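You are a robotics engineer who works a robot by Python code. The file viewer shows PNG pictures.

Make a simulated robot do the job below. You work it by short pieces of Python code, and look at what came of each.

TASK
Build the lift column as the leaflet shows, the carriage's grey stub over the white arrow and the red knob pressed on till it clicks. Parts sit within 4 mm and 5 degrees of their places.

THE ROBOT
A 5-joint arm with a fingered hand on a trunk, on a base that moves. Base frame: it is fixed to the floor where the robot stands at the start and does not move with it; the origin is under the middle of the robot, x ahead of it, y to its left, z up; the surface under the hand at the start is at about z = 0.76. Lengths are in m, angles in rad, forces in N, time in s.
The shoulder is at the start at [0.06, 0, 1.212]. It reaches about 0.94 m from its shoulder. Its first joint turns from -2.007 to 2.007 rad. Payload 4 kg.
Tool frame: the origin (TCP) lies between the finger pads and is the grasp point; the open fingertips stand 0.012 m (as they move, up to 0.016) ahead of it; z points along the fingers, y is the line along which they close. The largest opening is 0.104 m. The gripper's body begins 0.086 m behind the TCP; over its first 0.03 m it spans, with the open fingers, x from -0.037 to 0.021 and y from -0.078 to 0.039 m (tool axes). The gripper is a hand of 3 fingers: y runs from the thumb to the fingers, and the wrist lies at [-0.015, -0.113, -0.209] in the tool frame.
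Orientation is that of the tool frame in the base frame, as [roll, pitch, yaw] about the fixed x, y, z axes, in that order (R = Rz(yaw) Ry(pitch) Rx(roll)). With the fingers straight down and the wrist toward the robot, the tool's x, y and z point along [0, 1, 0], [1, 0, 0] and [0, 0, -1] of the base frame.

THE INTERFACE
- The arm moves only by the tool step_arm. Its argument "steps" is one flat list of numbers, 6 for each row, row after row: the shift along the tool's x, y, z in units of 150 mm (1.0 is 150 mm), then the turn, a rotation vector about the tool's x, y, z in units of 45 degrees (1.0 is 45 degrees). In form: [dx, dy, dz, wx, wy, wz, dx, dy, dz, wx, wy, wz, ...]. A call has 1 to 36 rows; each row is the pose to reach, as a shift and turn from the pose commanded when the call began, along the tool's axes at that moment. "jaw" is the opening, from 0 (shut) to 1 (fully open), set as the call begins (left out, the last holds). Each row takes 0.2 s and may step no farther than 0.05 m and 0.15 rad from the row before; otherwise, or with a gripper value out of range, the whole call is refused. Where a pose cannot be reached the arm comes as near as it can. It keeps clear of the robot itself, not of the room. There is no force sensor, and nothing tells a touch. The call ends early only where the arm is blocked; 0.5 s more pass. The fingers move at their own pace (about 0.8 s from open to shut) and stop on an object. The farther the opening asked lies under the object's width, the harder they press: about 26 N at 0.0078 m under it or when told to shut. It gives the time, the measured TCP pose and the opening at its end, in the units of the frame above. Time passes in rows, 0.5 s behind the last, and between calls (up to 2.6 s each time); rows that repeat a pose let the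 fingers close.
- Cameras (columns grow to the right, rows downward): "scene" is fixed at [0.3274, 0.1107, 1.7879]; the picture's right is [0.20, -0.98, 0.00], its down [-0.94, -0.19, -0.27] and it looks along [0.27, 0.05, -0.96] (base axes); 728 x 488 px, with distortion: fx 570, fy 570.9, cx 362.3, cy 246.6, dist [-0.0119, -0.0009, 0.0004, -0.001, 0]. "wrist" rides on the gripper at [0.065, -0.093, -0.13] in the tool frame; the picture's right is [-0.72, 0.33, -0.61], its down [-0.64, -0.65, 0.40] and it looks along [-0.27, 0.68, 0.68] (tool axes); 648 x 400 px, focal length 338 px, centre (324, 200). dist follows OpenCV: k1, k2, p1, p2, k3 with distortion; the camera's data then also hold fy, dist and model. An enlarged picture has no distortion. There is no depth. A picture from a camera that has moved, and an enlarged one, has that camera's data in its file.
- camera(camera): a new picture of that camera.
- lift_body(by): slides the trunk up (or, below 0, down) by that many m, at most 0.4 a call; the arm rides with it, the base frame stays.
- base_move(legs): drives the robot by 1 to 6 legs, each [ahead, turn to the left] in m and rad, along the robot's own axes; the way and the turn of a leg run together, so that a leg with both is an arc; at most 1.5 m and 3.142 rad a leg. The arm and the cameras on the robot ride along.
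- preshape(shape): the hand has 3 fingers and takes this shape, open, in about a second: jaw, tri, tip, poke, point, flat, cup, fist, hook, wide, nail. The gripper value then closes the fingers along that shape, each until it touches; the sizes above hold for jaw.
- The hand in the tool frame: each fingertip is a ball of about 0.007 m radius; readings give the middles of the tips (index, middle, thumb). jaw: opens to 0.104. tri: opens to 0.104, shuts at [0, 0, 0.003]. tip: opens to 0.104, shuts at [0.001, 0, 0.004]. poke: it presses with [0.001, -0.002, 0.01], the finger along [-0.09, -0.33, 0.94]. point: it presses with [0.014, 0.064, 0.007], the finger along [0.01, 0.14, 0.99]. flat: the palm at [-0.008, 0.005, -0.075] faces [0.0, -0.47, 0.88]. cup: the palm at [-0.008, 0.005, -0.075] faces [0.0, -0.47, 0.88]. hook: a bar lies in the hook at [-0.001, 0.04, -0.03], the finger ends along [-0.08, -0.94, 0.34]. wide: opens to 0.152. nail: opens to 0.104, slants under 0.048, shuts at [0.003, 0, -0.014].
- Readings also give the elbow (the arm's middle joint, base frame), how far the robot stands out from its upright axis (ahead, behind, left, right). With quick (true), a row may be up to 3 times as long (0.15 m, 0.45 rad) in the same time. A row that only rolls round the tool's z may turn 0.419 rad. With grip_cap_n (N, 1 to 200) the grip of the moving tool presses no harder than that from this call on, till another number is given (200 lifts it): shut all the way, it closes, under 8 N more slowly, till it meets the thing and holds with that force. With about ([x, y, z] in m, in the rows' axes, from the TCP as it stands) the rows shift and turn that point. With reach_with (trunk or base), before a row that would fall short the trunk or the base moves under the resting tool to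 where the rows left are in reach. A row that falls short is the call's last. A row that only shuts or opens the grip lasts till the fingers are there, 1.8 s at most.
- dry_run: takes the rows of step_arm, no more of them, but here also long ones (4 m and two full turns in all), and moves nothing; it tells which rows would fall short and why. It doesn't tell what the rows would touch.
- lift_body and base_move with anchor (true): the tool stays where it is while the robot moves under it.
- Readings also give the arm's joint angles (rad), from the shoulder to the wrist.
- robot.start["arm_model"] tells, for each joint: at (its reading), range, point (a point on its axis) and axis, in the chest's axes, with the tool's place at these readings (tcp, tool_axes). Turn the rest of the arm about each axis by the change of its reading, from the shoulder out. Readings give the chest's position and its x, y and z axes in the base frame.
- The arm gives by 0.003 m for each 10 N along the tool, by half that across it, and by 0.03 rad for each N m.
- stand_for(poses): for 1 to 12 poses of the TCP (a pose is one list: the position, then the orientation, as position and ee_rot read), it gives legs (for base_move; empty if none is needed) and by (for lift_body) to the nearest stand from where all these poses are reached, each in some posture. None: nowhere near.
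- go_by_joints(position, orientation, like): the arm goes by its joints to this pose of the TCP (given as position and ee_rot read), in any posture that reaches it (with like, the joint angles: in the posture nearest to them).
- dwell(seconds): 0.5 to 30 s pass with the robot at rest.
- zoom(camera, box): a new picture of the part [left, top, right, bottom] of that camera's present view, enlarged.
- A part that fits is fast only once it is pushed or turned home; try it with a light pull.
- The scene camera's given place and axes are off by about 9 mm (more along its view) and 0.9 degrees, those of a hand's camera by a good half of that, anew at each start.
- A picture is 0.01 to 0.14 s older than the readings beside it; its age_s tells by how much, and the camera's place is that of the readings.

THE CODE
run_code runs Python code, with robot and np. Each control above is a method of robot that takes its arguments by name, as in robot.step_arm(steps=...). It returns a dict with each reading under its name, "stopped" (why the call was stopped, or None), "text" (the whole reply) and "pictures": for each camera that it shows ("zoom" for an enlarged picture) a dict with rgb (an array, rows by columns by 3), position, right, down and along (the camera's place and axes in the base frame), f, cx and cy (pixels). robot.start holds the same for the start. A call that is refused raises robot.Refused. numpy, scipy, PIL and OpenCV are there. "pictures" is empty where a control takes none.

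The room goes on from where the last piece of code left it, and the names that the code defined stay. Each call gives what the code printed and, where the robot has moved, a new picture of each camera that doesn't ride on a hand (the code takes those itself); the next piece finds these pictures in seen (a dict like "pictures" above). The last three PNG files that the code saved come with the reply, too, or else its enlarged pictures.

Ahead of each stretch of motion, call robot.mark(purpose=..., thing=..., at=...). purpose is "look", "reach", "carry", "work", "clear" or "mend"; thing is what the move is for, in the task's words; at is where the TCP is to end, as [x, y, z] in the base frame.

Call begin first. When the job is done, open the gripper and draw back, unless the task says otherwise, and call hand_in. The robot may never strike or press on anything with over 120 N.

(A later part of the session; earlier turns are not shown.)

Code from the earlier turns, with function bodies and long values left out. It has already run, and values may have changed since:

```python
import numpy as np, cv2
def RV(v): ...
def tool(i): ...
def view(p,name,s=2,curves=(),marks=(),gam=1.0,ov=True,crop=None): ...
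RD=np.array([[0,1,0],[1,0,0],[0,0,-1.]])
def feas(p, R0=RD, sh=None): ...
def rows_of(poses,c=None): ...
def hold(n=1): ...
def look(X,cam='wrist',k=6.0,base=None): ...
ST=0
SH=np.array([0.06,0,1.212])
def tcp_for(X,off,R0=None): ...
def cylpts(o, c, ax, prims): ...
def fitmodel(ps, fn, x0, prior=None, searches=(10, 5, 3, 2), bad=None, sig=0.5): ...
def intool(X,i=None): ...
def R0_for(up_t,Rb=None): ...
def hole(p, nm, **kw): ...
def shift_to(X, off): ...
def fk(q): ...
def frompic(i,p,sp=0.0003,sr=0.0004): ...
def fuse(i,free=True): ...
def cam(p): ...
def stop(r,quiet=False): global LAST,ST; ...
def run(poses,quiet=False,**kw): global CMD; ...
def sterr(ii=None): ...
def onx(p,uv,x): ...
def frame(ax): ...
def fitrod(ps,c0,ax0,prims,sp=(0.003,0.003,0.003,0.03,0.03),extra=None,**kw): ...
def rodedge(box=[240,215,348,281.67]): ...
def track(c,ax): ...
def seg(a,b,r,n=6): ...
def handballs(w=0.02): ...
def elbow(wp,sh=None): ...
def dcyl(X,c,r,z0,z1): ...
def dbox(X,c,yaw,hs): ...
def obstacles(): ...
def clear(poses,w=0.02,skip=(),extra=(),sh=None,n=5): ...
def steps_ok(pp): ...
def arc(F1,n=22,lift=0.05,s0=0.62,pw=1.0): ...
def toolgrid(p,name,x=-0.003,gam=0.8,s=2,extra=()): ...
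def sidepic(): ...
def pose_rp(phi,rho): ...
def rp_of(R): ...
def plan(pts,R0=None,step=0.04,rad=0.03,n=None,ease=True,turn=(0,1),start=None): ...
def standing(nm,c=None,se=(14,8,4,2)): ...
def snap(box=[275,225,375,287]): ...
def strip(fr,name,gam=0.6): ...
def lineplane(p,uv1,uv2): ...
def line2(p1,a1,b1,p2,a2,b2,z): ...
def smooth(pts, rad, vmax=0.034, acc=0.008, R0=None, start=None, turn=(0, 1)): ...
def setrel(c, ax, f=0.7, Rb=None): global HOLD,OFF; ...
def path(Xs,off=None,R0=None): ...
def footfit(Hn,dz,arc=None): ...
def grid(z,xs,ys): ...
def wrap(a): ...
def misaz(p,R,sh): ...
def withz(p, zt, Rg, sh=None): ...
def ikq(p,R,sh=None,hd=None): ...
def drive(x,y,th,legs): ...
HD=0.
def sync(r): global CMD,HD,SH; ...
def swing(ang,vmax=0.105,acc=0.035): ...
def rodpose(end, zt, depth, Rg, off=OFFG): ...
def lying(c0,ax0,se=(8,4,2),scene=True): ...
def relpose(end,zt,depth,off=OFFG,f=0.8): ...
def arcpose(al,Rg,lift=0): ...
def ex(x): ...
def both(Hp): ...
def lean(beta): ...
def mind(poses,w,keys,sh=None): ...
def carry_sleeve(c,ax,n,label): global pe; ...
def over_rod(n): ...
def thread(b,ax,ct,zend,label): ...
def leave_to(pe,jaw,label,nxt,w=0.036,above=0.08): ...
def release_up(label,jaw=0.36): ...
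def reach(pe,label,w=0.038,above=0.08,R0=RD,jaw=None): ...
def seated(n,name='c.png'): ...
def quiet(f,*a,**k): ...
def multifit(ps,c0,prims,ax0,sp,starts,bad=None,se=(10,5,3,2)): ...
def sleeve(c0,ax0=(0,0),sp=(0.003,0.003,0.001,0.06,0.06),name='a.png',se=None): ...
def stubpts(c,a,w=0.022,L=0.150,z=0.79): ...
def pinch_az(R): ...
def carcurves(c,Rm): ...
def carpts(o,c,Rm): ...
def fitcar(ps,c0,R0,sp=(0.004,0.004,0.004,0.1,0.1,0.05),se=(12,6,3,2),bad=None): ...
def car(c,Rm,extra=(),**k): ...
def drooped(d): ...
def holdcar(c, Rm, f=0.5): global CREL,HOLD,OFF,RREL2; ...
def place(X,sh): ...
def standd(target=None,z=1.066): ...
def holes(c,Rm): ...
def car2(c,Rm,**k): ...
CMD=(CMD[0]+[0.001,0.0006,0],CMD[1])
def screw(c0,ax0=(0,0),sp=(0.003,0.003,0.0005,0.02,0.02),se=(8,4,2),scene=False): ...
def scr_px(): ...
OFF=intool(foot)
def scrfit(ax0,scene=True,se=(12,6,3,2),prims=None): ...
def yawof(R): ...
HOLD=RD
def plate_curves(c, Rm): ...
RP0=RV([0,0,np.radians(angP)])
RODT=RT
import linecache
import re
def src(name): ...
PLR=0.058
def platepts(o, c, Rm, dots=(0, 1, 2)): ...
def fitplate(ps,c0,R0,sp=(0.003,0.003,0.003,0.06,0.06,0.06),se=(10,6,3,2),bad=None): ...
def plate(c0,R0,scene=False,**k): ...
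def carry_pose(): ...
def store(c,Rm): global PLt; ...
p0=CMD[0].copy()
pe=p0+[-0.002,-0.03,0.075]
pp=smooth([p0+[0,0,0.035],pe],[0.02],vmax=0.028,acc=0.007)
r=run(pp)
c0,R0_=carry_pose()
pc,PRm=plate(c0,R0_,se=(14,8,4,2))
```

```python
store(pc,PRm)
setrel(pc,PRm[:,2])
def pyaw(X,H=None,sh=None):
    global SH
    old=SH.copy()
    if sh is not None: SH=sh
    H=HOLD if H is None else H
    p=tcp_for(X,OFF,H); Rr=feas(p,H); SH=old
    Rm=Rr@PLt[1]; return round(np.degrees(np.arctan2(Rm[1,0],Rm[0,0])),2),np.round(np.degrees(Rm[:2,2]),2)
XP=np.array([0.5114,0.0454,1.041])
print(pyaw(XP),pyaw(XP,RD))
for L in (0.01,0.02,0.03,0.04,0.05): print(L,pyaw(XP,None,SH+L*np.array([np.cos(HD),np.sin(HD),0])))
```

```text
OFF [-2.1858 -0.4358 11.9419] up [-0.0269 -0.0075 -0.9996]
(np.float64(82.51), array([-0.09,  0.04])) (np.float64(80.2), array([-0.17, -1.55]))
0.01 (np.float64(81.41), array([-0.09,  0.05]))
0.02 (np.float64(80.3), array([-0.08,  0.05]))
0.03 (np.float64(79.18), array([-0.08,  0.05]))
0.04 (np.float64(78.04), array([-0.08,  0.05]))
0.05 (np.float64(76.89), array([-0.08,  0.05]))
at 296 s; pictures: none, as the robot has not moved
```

```python
pe=tcp_for(np.array([0.515,0.15,1.105]),OFF)
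pp=smooth([pe],[],vmax=0.042,acc=0.009)
print(len(pp),steps_ok(pp)); clear(pp,0.044,skip=('hub','plate'),n=5)
for p,Rr in pp[-6:]:
    X=p+Rr@OFF; print(np.round(X*1e3),round(np.linalg.norm((X-RODT['A'])[:2])*1e3-58-6), round(X[2]*1e3-16-1034.4))
assert robot.dry_run(steps=rows_of(pp))['text'].startswith('every row')
r=run(pp); print(np.array(r['fingertips'])*1e3,r['width'])
c0,R0_=carry_pose(); print('pred',c0,np.degrees(np.arctan2(R0_[1,0],R0_[0,0])))
pc,PRm=plate(c0,R0_,se=(14,8,4,2))
store(pc,PRm); setrel(pc,PRm[:,2])
for L in (0.03,0.04,0.05,0.06): print(L,pyaw(XP,None,SH+L*np.array([np.cos(HD),np.sin(HD),0])))
```

```text
14 (np.float64(0.040746514988033965), np.float64(0.039478935779609446))
clear [(('thumb', 'rodA'), 89, 11), (('thumb', 'screw'), 92, 13), (('fing', 'table'), 96, 0), (('thumb', 'table'), 97, 0), (('fing', 'rodA'), 97, 13)]
[ 522.  233. 1034.] 84 -16
[ 520.  203. 1060.] 54 9
[ 518.  180. 1080.] 31 29
[ 516.  163. 1094.] 14 43
[ 515.  153. 1102.] 5 52
[ 515.  150. 1105.] 1 55
st 152 t 299.3 pos [0.5133 0.1531 1.1147] err mm [-1.1  0.6 -2.2] rot mrad [ 3.   3.4 -1.5] w 0.0337 stopped None
[[  7.4  22.8   2.3]
 [-12.4  24.8   3.9]
 [  1.  -26.6   2. ]] 0.0337
pred [0.514  0.1504 1.1025] 93.39622411254885
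fit: n 255 inl 197 rms px 0.44 sd [0.0239 0.0134 0.0403 0.8262 1.0063 0.5345]
plate [ 514.6  149.9 1102.6] yaw 91.16 tilt deg [ 0.49 -0.18] tool [-3.1 -0.1 12.2]
OFF [-2.3494 -0.6186 13.7047] up [-0.0322 -0.0017 -0.9995]
0.03 (np.float64(77.4), array([-0.1 ,  0.15]))
0.04 (np.float64(76.27), array([-0.1 ,  0.15]))
0.05 (np.float64(75.11), array([-0.1 ,  0.15]))
0.06 (np.float64(73.95), array([-0.09,  0.16]))
at 299 s; pictures: scene, a.png
```

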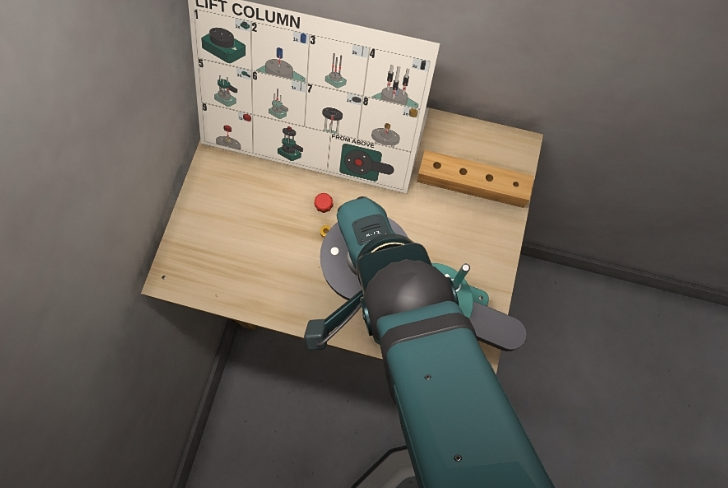

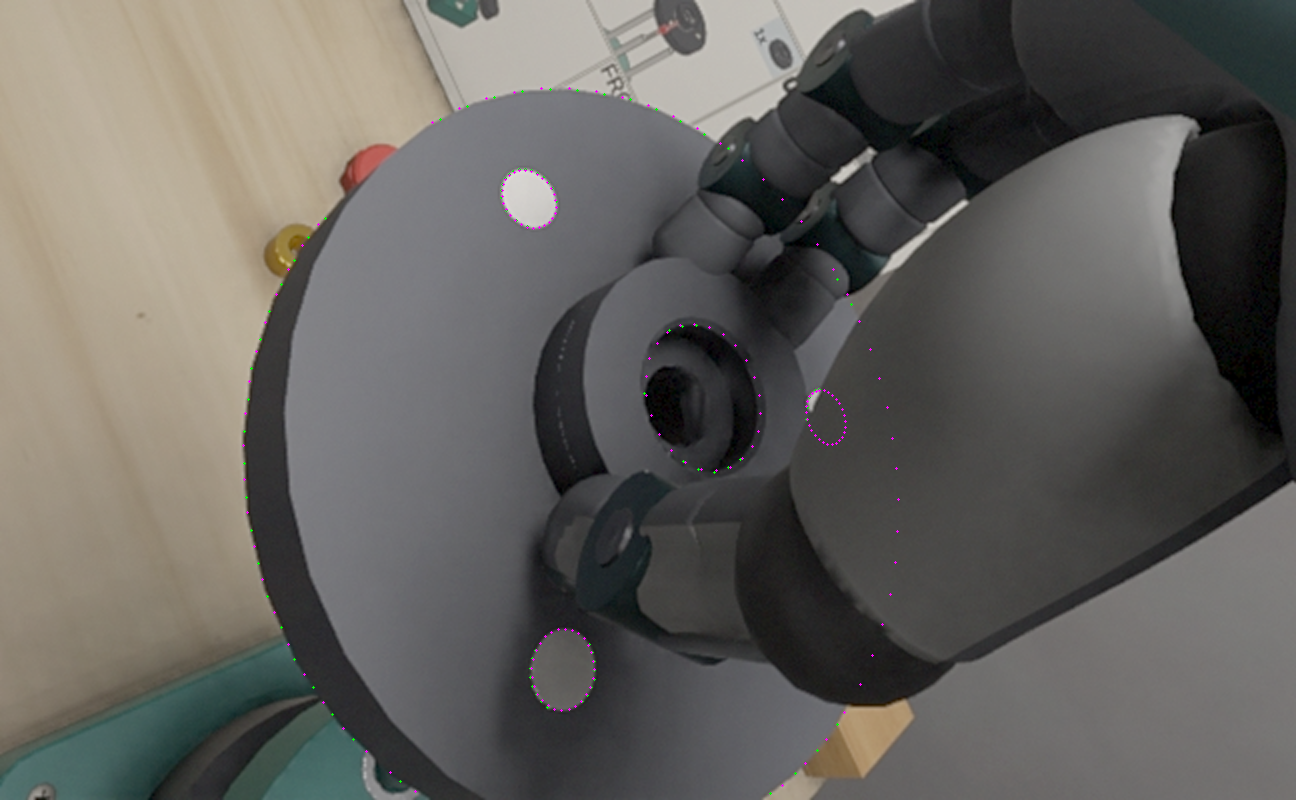

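```python
r=robot.dwell(seconds=1.0); stop(r); print(np.array(r['fingertips'])*1e3,r['width'])
c0,R0_=carry_pose(); print('pred',c0,np.degrees(np.arctan2(R0_[1,0],R0_[0,0])))
pc,PRm=plate(c0,R0_,se=(8,4,2))
```

```text
st 153 t 300.3 pos [0.5137 0.153  1.1149] err mm [-0.7  0.5 -2. ] rot mrad [ 2.7  2.7 -1. ] w 0.0337 stopped None
[[  7.4  22.8   2.3]
 [-12.4  24.8   3.9]
 [  1.  -26.6   2. ]] 0.0337
pred [0.515  0.1498 1.1028] 91.18935652282939
fit: n 252 inl 186 rms px 0.46 sd [0.0296 0.014  0.0435 0.7905 0.8753 0.5442]
plate [ 515.   149.8 1102.7] yaw 91.14 tilt deg [ 0.6 -0.1] tool [-3.1 -0.1 12.2]
at 300 s; pictures: scene, a.png
```

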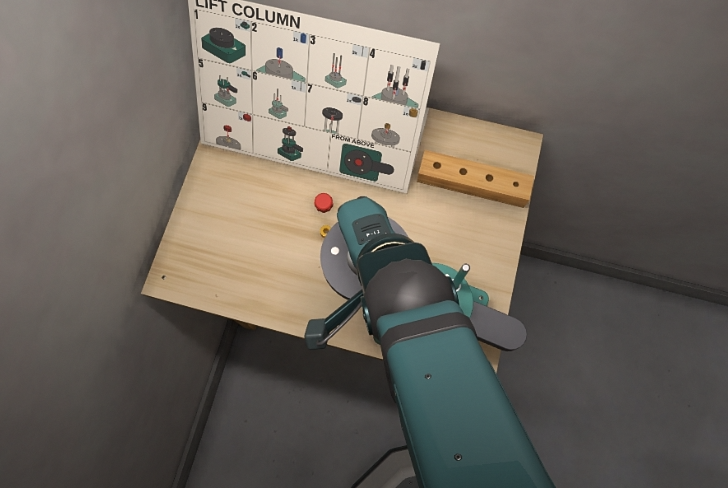

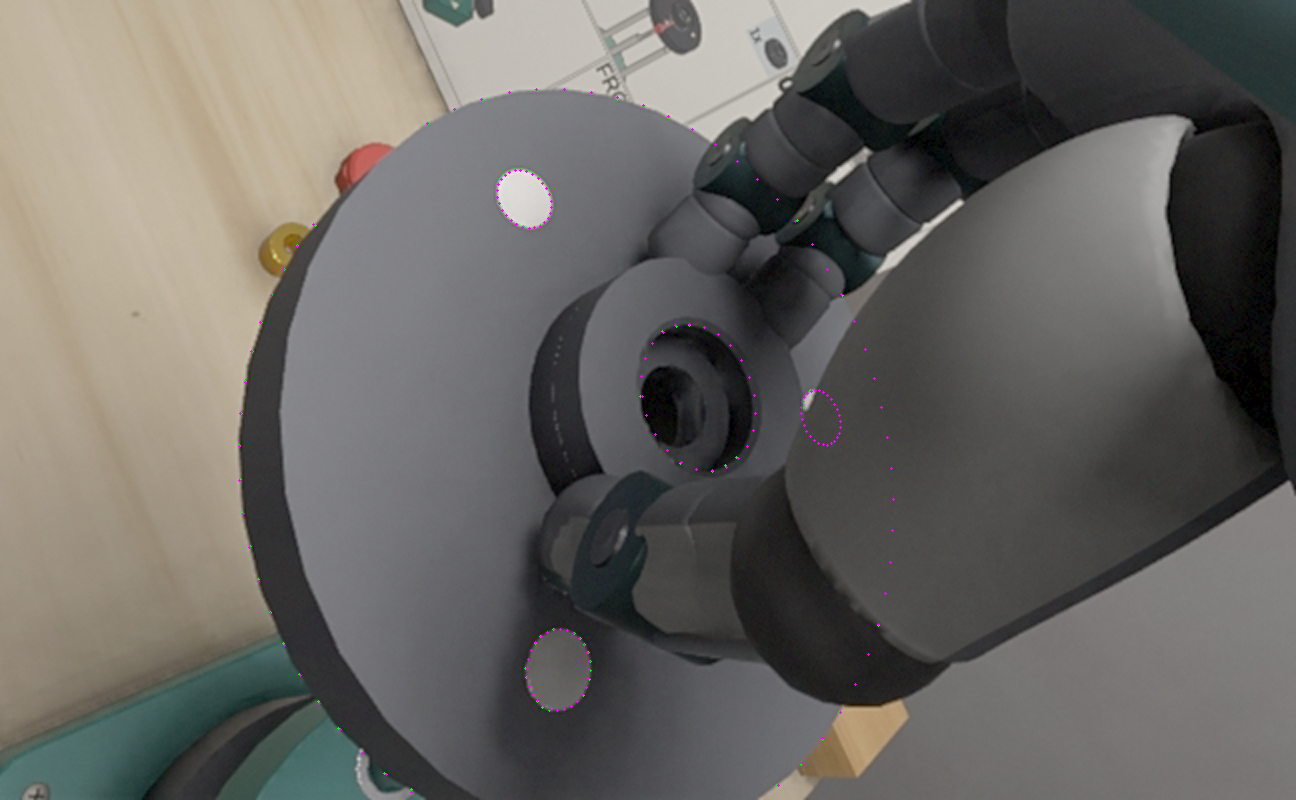

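```python
store(pc,PRm)
r=robot.base_move(legs=[[0.032,0.0]]); print(r['stopped'])
sync(r)
c0,R0_=carry_pose(); print('pred',c0,np.degrees(np.arctan2(R0_[1,0],R0_[0,0])))
pc,PRm=plate(c0,R0_,se=(10,6,3,2)); store(pc,PRm)
setrel(pc,PRm[:,2],f=0.0)
print(pyaw(XP))
```

```text
None
st 154 t 301.7 pos [0.5183 0.185  1.1143] err mm [0.  0.3 0.1] rot mrad [0.4 0.7 0. ] w 0.0339 stopped None
SH [ 0.036  -0.0415  1.2111] heading 82.1834833000656 robot [0.0295, -0.101, 1.433] q [1.021, 0.274, 0.0, 2.007, 0.0, 0.222, -0.042] misaz 0.00013701898324350315
pred [0.5195 0.1818 1.1022] 91.10890191038338
fit: n 242 inl 180 rms px 0.48 sd [0.0308 0.0143 0.0503 1.0367 1.03   0.6655]
plate [ 519.7  180.7 1102.1] yaw 89.00 tilt deg [0.08 0.02] tool [-4.1 -0.5 12.3]
OFF [-4.1349 -0.4692 12.3101] up [-0.0245 -0.0077 -0.9997]
(np.float64(74.57), array([0., 0.]))
at 302 s; pictures: scene, a.png
```

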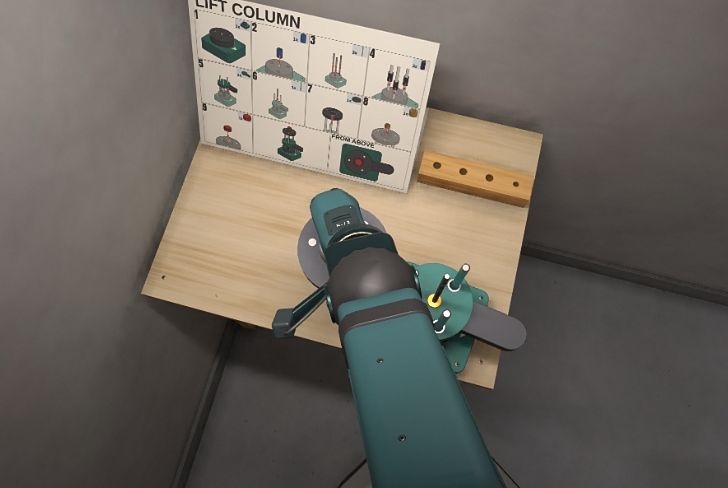

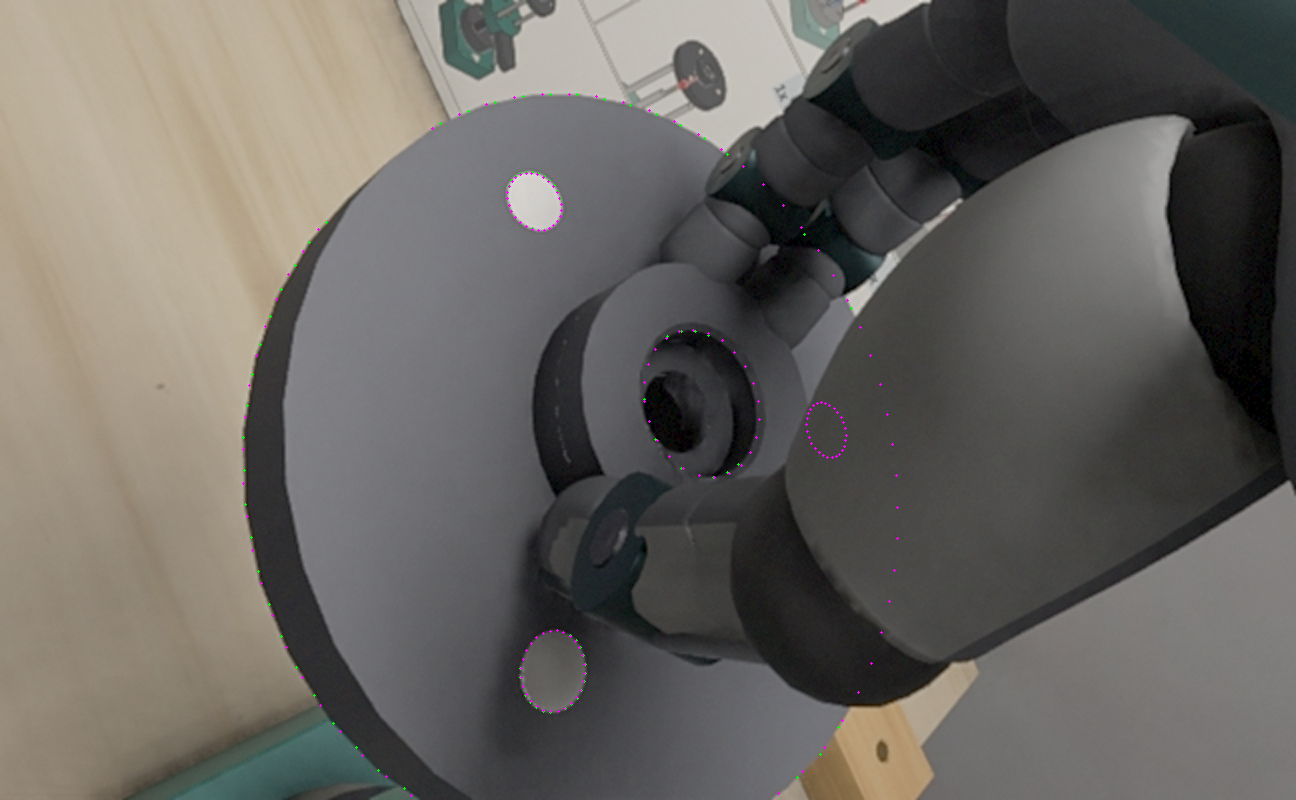

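```python
XS=np.array([0.5117,0.0453,1.100])
pe=tcp_for(XS+[0,0,0.002],OFF)
pp=smooth([tcp_for(np.array([0.517,0.125,1.110]),OFF),tcp_for(XS+[0,0.012,0.008],OFF),pe],[0.02,0.006],vmax=0.03,acc=0.007)
print(len(pp),steps_ok(pp))
for p,Rr in pp:
    X=p+Rr@OFF; print(np.round(X*1e3), round(X[2]*1e3-16-1078))
assert robot.dry_run(steps=rows_of(pp))['text'].startswith('every row')
r=run(pp,grip_cap_n=15); print(np.array(r['fingertips'])*1e3,r['width'])
c0,R0_=carry_pose(); print('pred',c0,np.degrees(np.arctan2(R0_[1,0],R0_[0,0])))
pc,PRm=plate(c0,R0_,se=(14,8,4,2),scene=True); store(pc,PRm)
```

```text
9 (np.float64(0.027798653682570548), np.float64(0.051931425963137254))
[ 519.  176. 1103.] 9
[ 519.  165. 1104.] 10
[ 518.  148. 1107.] 13
[ 517.  124. 1109.] 15
[ 515.   96. 1109.] 15
[ 513.   73. 1108.] 14
[ 512.   57. 1107.] 13
[ 512.   48. 1103.] 9
[ 512.   45. 1102.] 8
st 155 t 304.0 pos [0.5117 0.0497 1.1146] err mm [ 0.3 -0.1  0.4] rot mrad [ 1.2  1.3 -1.2] w 0.035 stopped None
[[  5.8  23.7   3.9]
 [-11.2  24.7   4.3]
 [ -1.6 -26.7   2.7]] 0.035
pred [0.512  0.0452 1.1024] 74.48579026074452
fit: n 344 inl 248 rms px 0.41 sd [0.0217 0.0144 0.0404 0.9282 0.7968 0.531 ]
plate [ 511.7   44.9 1102.3] yaw 77.65 tilt deg [1.14 0.41] tool [-4.4 -0.7 12.4]
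at 304 s; pictures: scene, a.png, b.png
```

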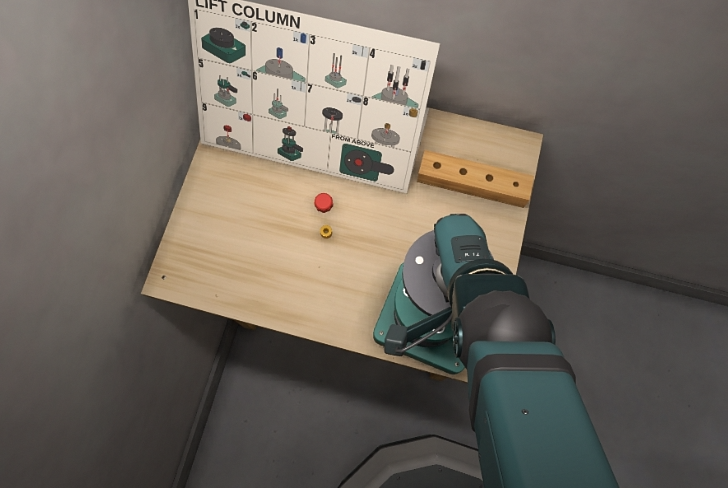

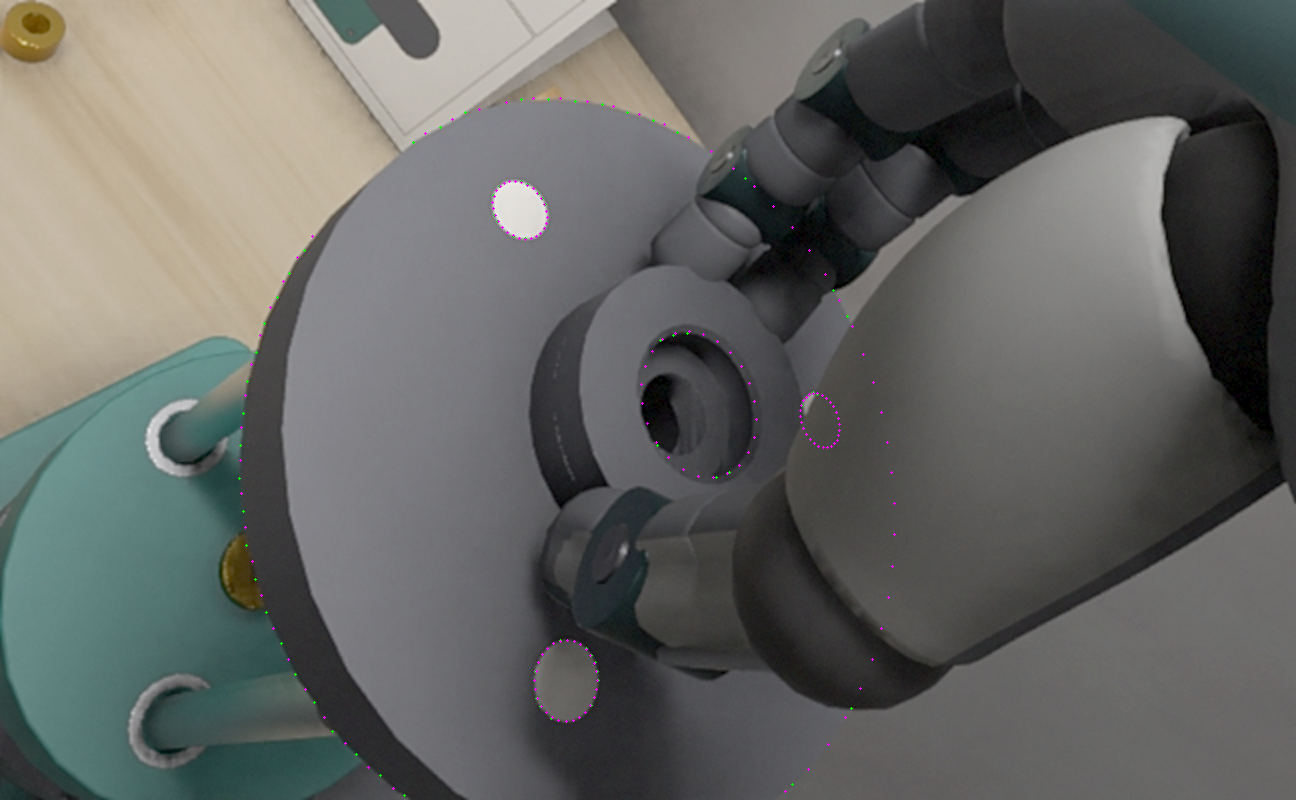

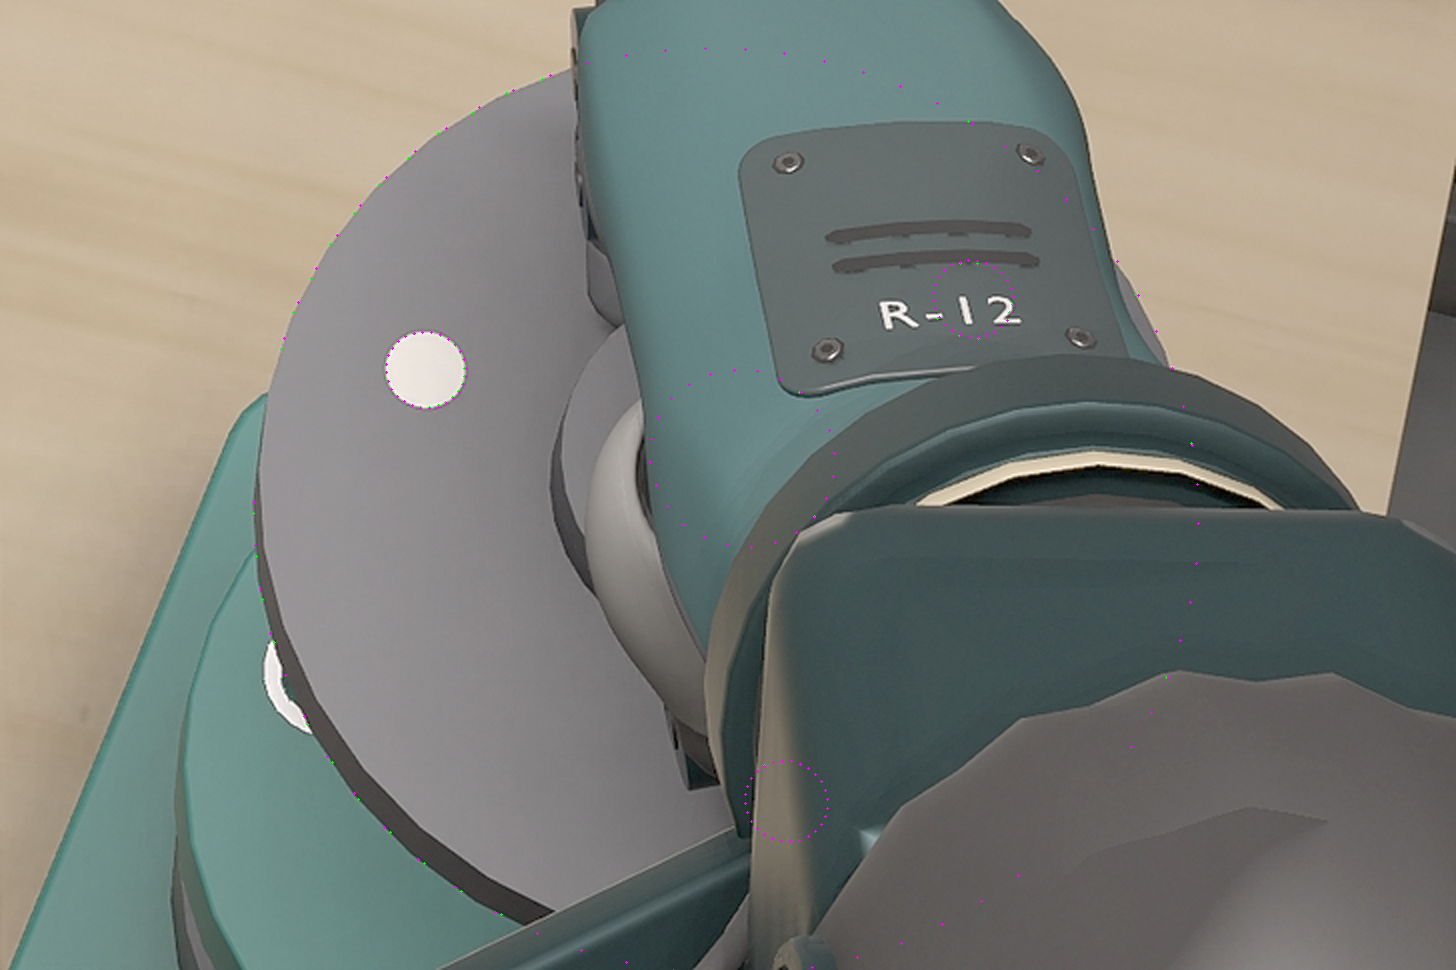

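```python
def pmove(Xe,fs,level=True,f=0.7,**kw):
    # straight move of the plate's top centre to Xe, levelling on the way
    global HOLD,OFF
    if level: setrel(pc,PRm[:,2],f=f)
    st=CMD[0]+CMD[1]@OFF; a=rp_of(CMD[1]); b=rp_of(HOLD); pp=[]
    for u in fs:
        g=min(1,u*2.2); R0=pose_rp(*(a+(b-a)*g)); X=st+(Xe-st)*np.array([g,g,u]); p=tcp_for(X,OFF,R0); pp.append((p,feas(p,R0)))
    assert robot.dry_run(steps=rows_of(pp))['text'].startswith('every row')
    r=run(pp,**kw); print(np.array(r['fingertips'])*1e3,r['width']); return r
def pmeas(scene=True):
    global pc,PRm
    c0,R0_=carry_pose(); print('pred',np.round(c0*1e3,1),'%.2f'%np.degrees(np.arctan2(R0_[1,0],R0_[0,0])))
    pc,PRm=plate(c0,R0_,se=(12,6,3,2),scene=scene); store(pc,PRm)
    for k,n in enumerate('ACB'):
        Hh=pc+PRm@np.array([0.04*np.cos(k*2*np.pi/3),0.04*np.sin(k*2*np.pi/3),-0.016]); print(n,np.round((Hh-RODT[n])*1e3,1),end='  ')
    print()
r=pmove(np.array([0.5117,0.0453,1.087]),(0.15,0.4,0.65,0.87,1.0))
pmeas()
```

```text
OFF [-4.513  -0.5774 12.0991] up [-0.0208  0.0128 -0.9997]
st 156 t 305.4 pos [0.5119 0.0503 1.0991] err mm [0.7 0.2 0.1] rot mrad [-2.7  4.8  2.3] w 0.0355 stopped None
[[  5.8  23.7   3.9]
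 [-11.2  24.7   4.3]
 [  1.2 -26.9   3. ]] 0.0355
pred [ 512.2   45.6 1086.8] 77.53
fit: n 349 inl 232 rms px 0.49 sd [0.0242 0.0159 0.0413 0.8156 0.8925 0.5343]
plate [ 512.    46.3 1086.7] yaw 75.02 tilt deg [0.42 0.12] tool [-3.6 -0.8 12.5]
A [ 1.7 -0.  36.1]  C [-0.1  1.6 36.6]  B [-0.2  0.4 36.2]
at 305 s; pictures: scene, a.png, b.png
```

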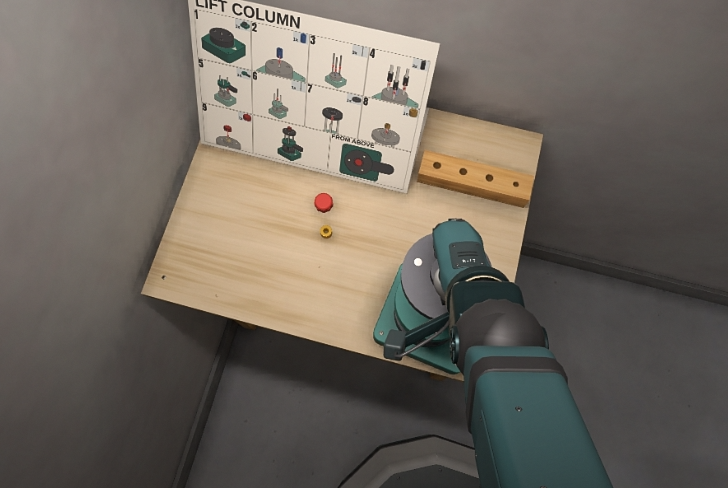

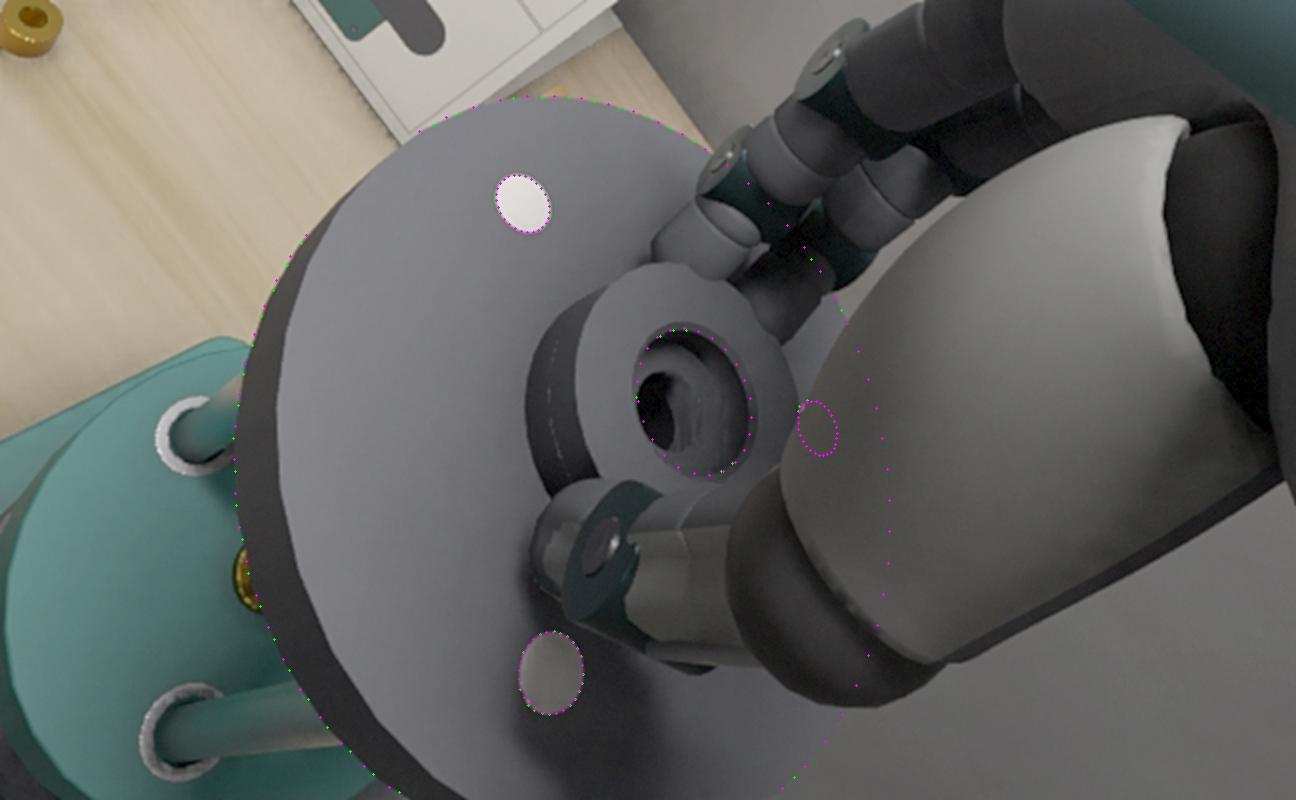

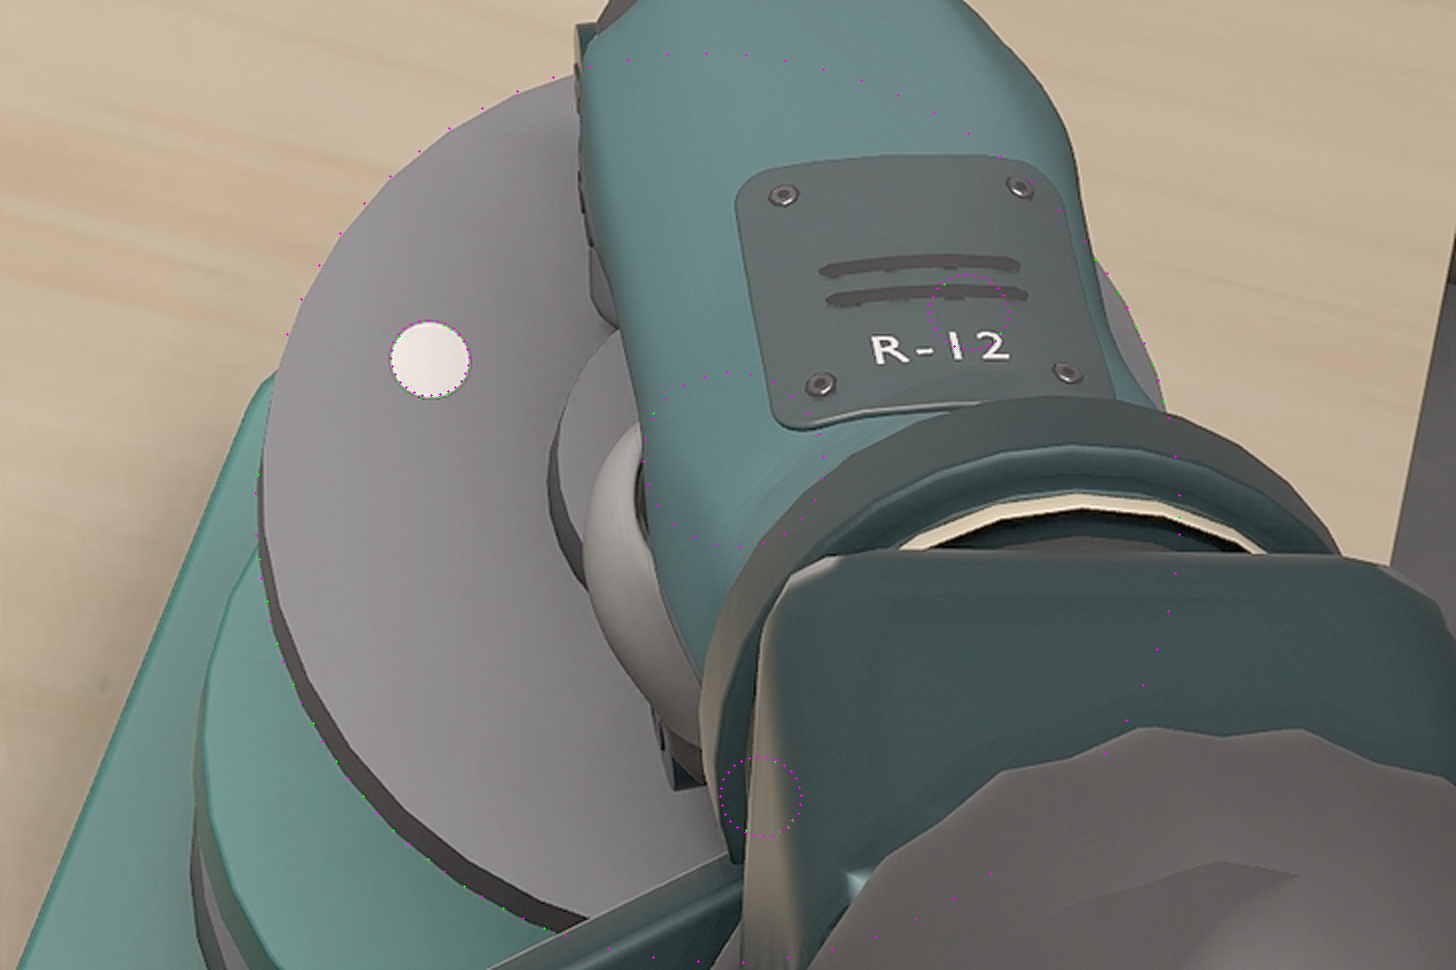

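```python
setrel(pc,PRm[:,2],f=0.8)
HOLD=R0_for(PLt[1][:,2]+np.array([-0.008,0,0]))   # half a degree of lean gives back most of the missing turn
print(pyaw(np.array([0.5114,0.0455,1.054])))
```

```text
OFF [-3.5662 -0.2773 12.4001] up [-0.0204  0.0193 -0.9996]
(np.float64(75.54), array([-0.09,  0.45]))
at 305 s; pictures: none, as the robot has not moved
```

```python
r=pmove(np.array([0.5114,0.0455,1.0535]),(0.1,0.3,0.55,0.78,0.93,1.0),level=False)
pmeas()
```

```text
st 157 t 306.9 pos [0.5111 0.0491 1.0657] err mm [ 0.4 -0.3 -0.1] rot mrad [-0.  -0.7  1.6] w 0.0353 stopped None
[[  5.8  23.7   3.9]
 [-11.2  24.7   4.3]
 [  0.  -26.9   0.8]] 0.0353
pred [ 511.2   45.1 1053.3] 75.63
fit: n 337 inl 244 rms px 0.42 sd [0.0241 0.0147 0.0436 0.9725 0.8297 0.6038]
plate [ 511.4   44.7 1053.4] yaw 76.44 tilt deg [0.06 0.48] tool [-4.  -0.7 12.4]
A [ 0.2 -1.5  2.6]  C [-0.3 -1.   3.1]  B [ 0.  -0.6  3.2]
at 307 s; pictures: scene, a.png, b.png
```

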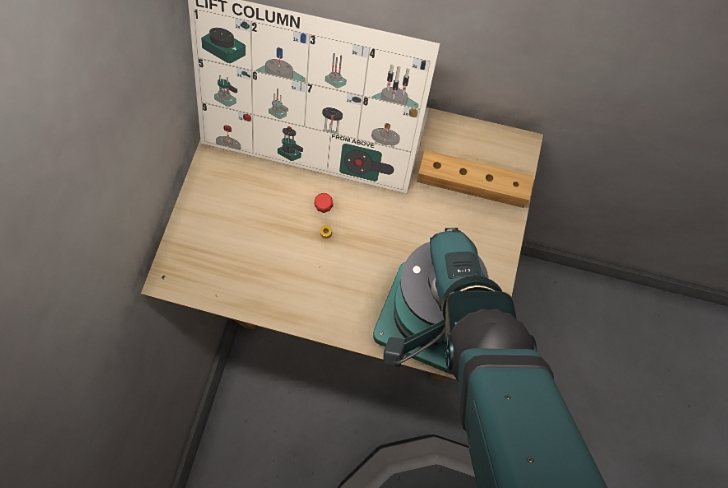

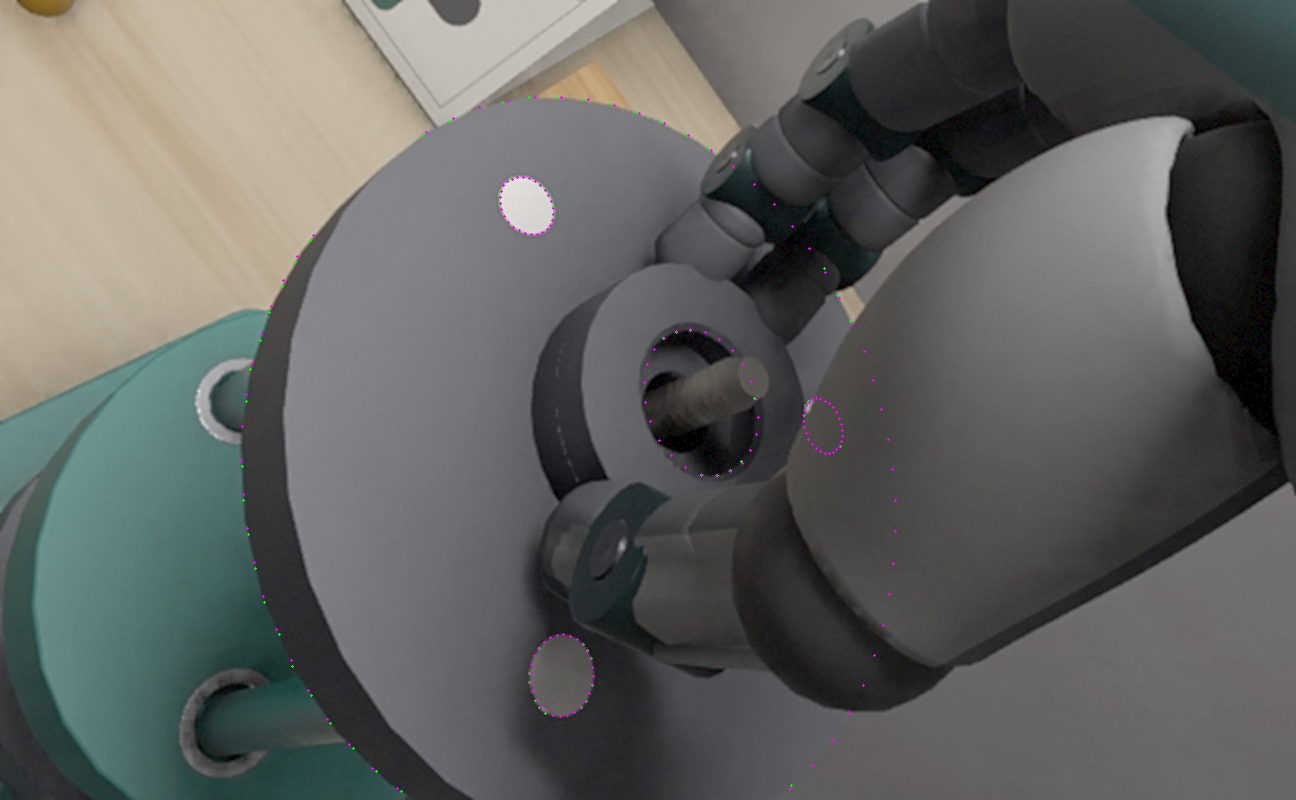

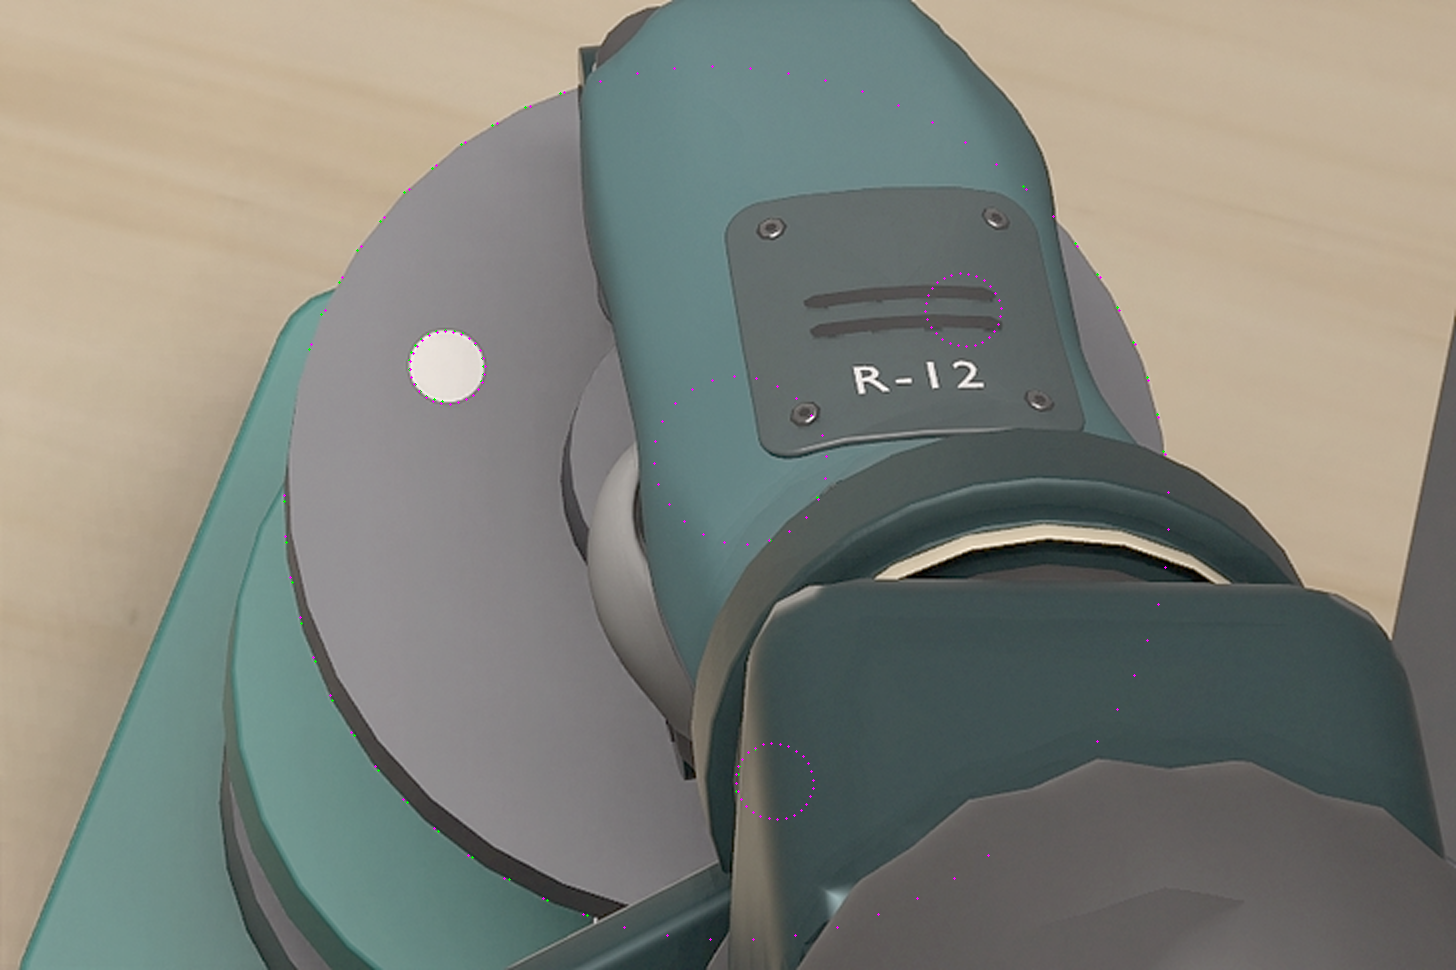

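```python
def nudge(d,fs,**kw):
    p0=CMD[0].copy(); d=np.array(d,float); pp=[]
    for u in fs:
        g=min(1,u*3); p=p0+d*np.array([g,g,u]); pp.append((p,feas(p,HOLD)))
    r=run(pp,**kw); print(np.array(r['fingertips'])*1e3,r['width']); return r
r=nudge([0,0.0008,-0.013],(0.15,0.35,0.6,0.85,1.0))
pmeas()
```

```text
st 158 t 308.1 pos [0.5105 0.0504 1.0528] err mm [-0.2  0.2 -0. ] rot mrad [ 1.1 -0.2  0.9] w 0.0353 stopped None
[[  5.8  23.7   3.9]
 [-11.2  24.7   4.3]
 [  0.2 -26.6   1.7]] 0.0353
pred [ 510.8   46.  1040.5] 76.50
fit: n 341 inl 251 rms px 0.41 sd [0.023  0.0141 0.0388 0.8529 0.7542 0.559 ]
plate [ 510.8   46.  1040.5] yaw 76.54 tilt deg [0.09 0.51] tool [-4.  -0.7 12.4]
A [ -0.4  -0.3 -10.3]  C [-0.8  0.1 -9.7]  B [-0.5  0.7 -9.7]
at 308 s; pictures: scene, a.png, b.png
```

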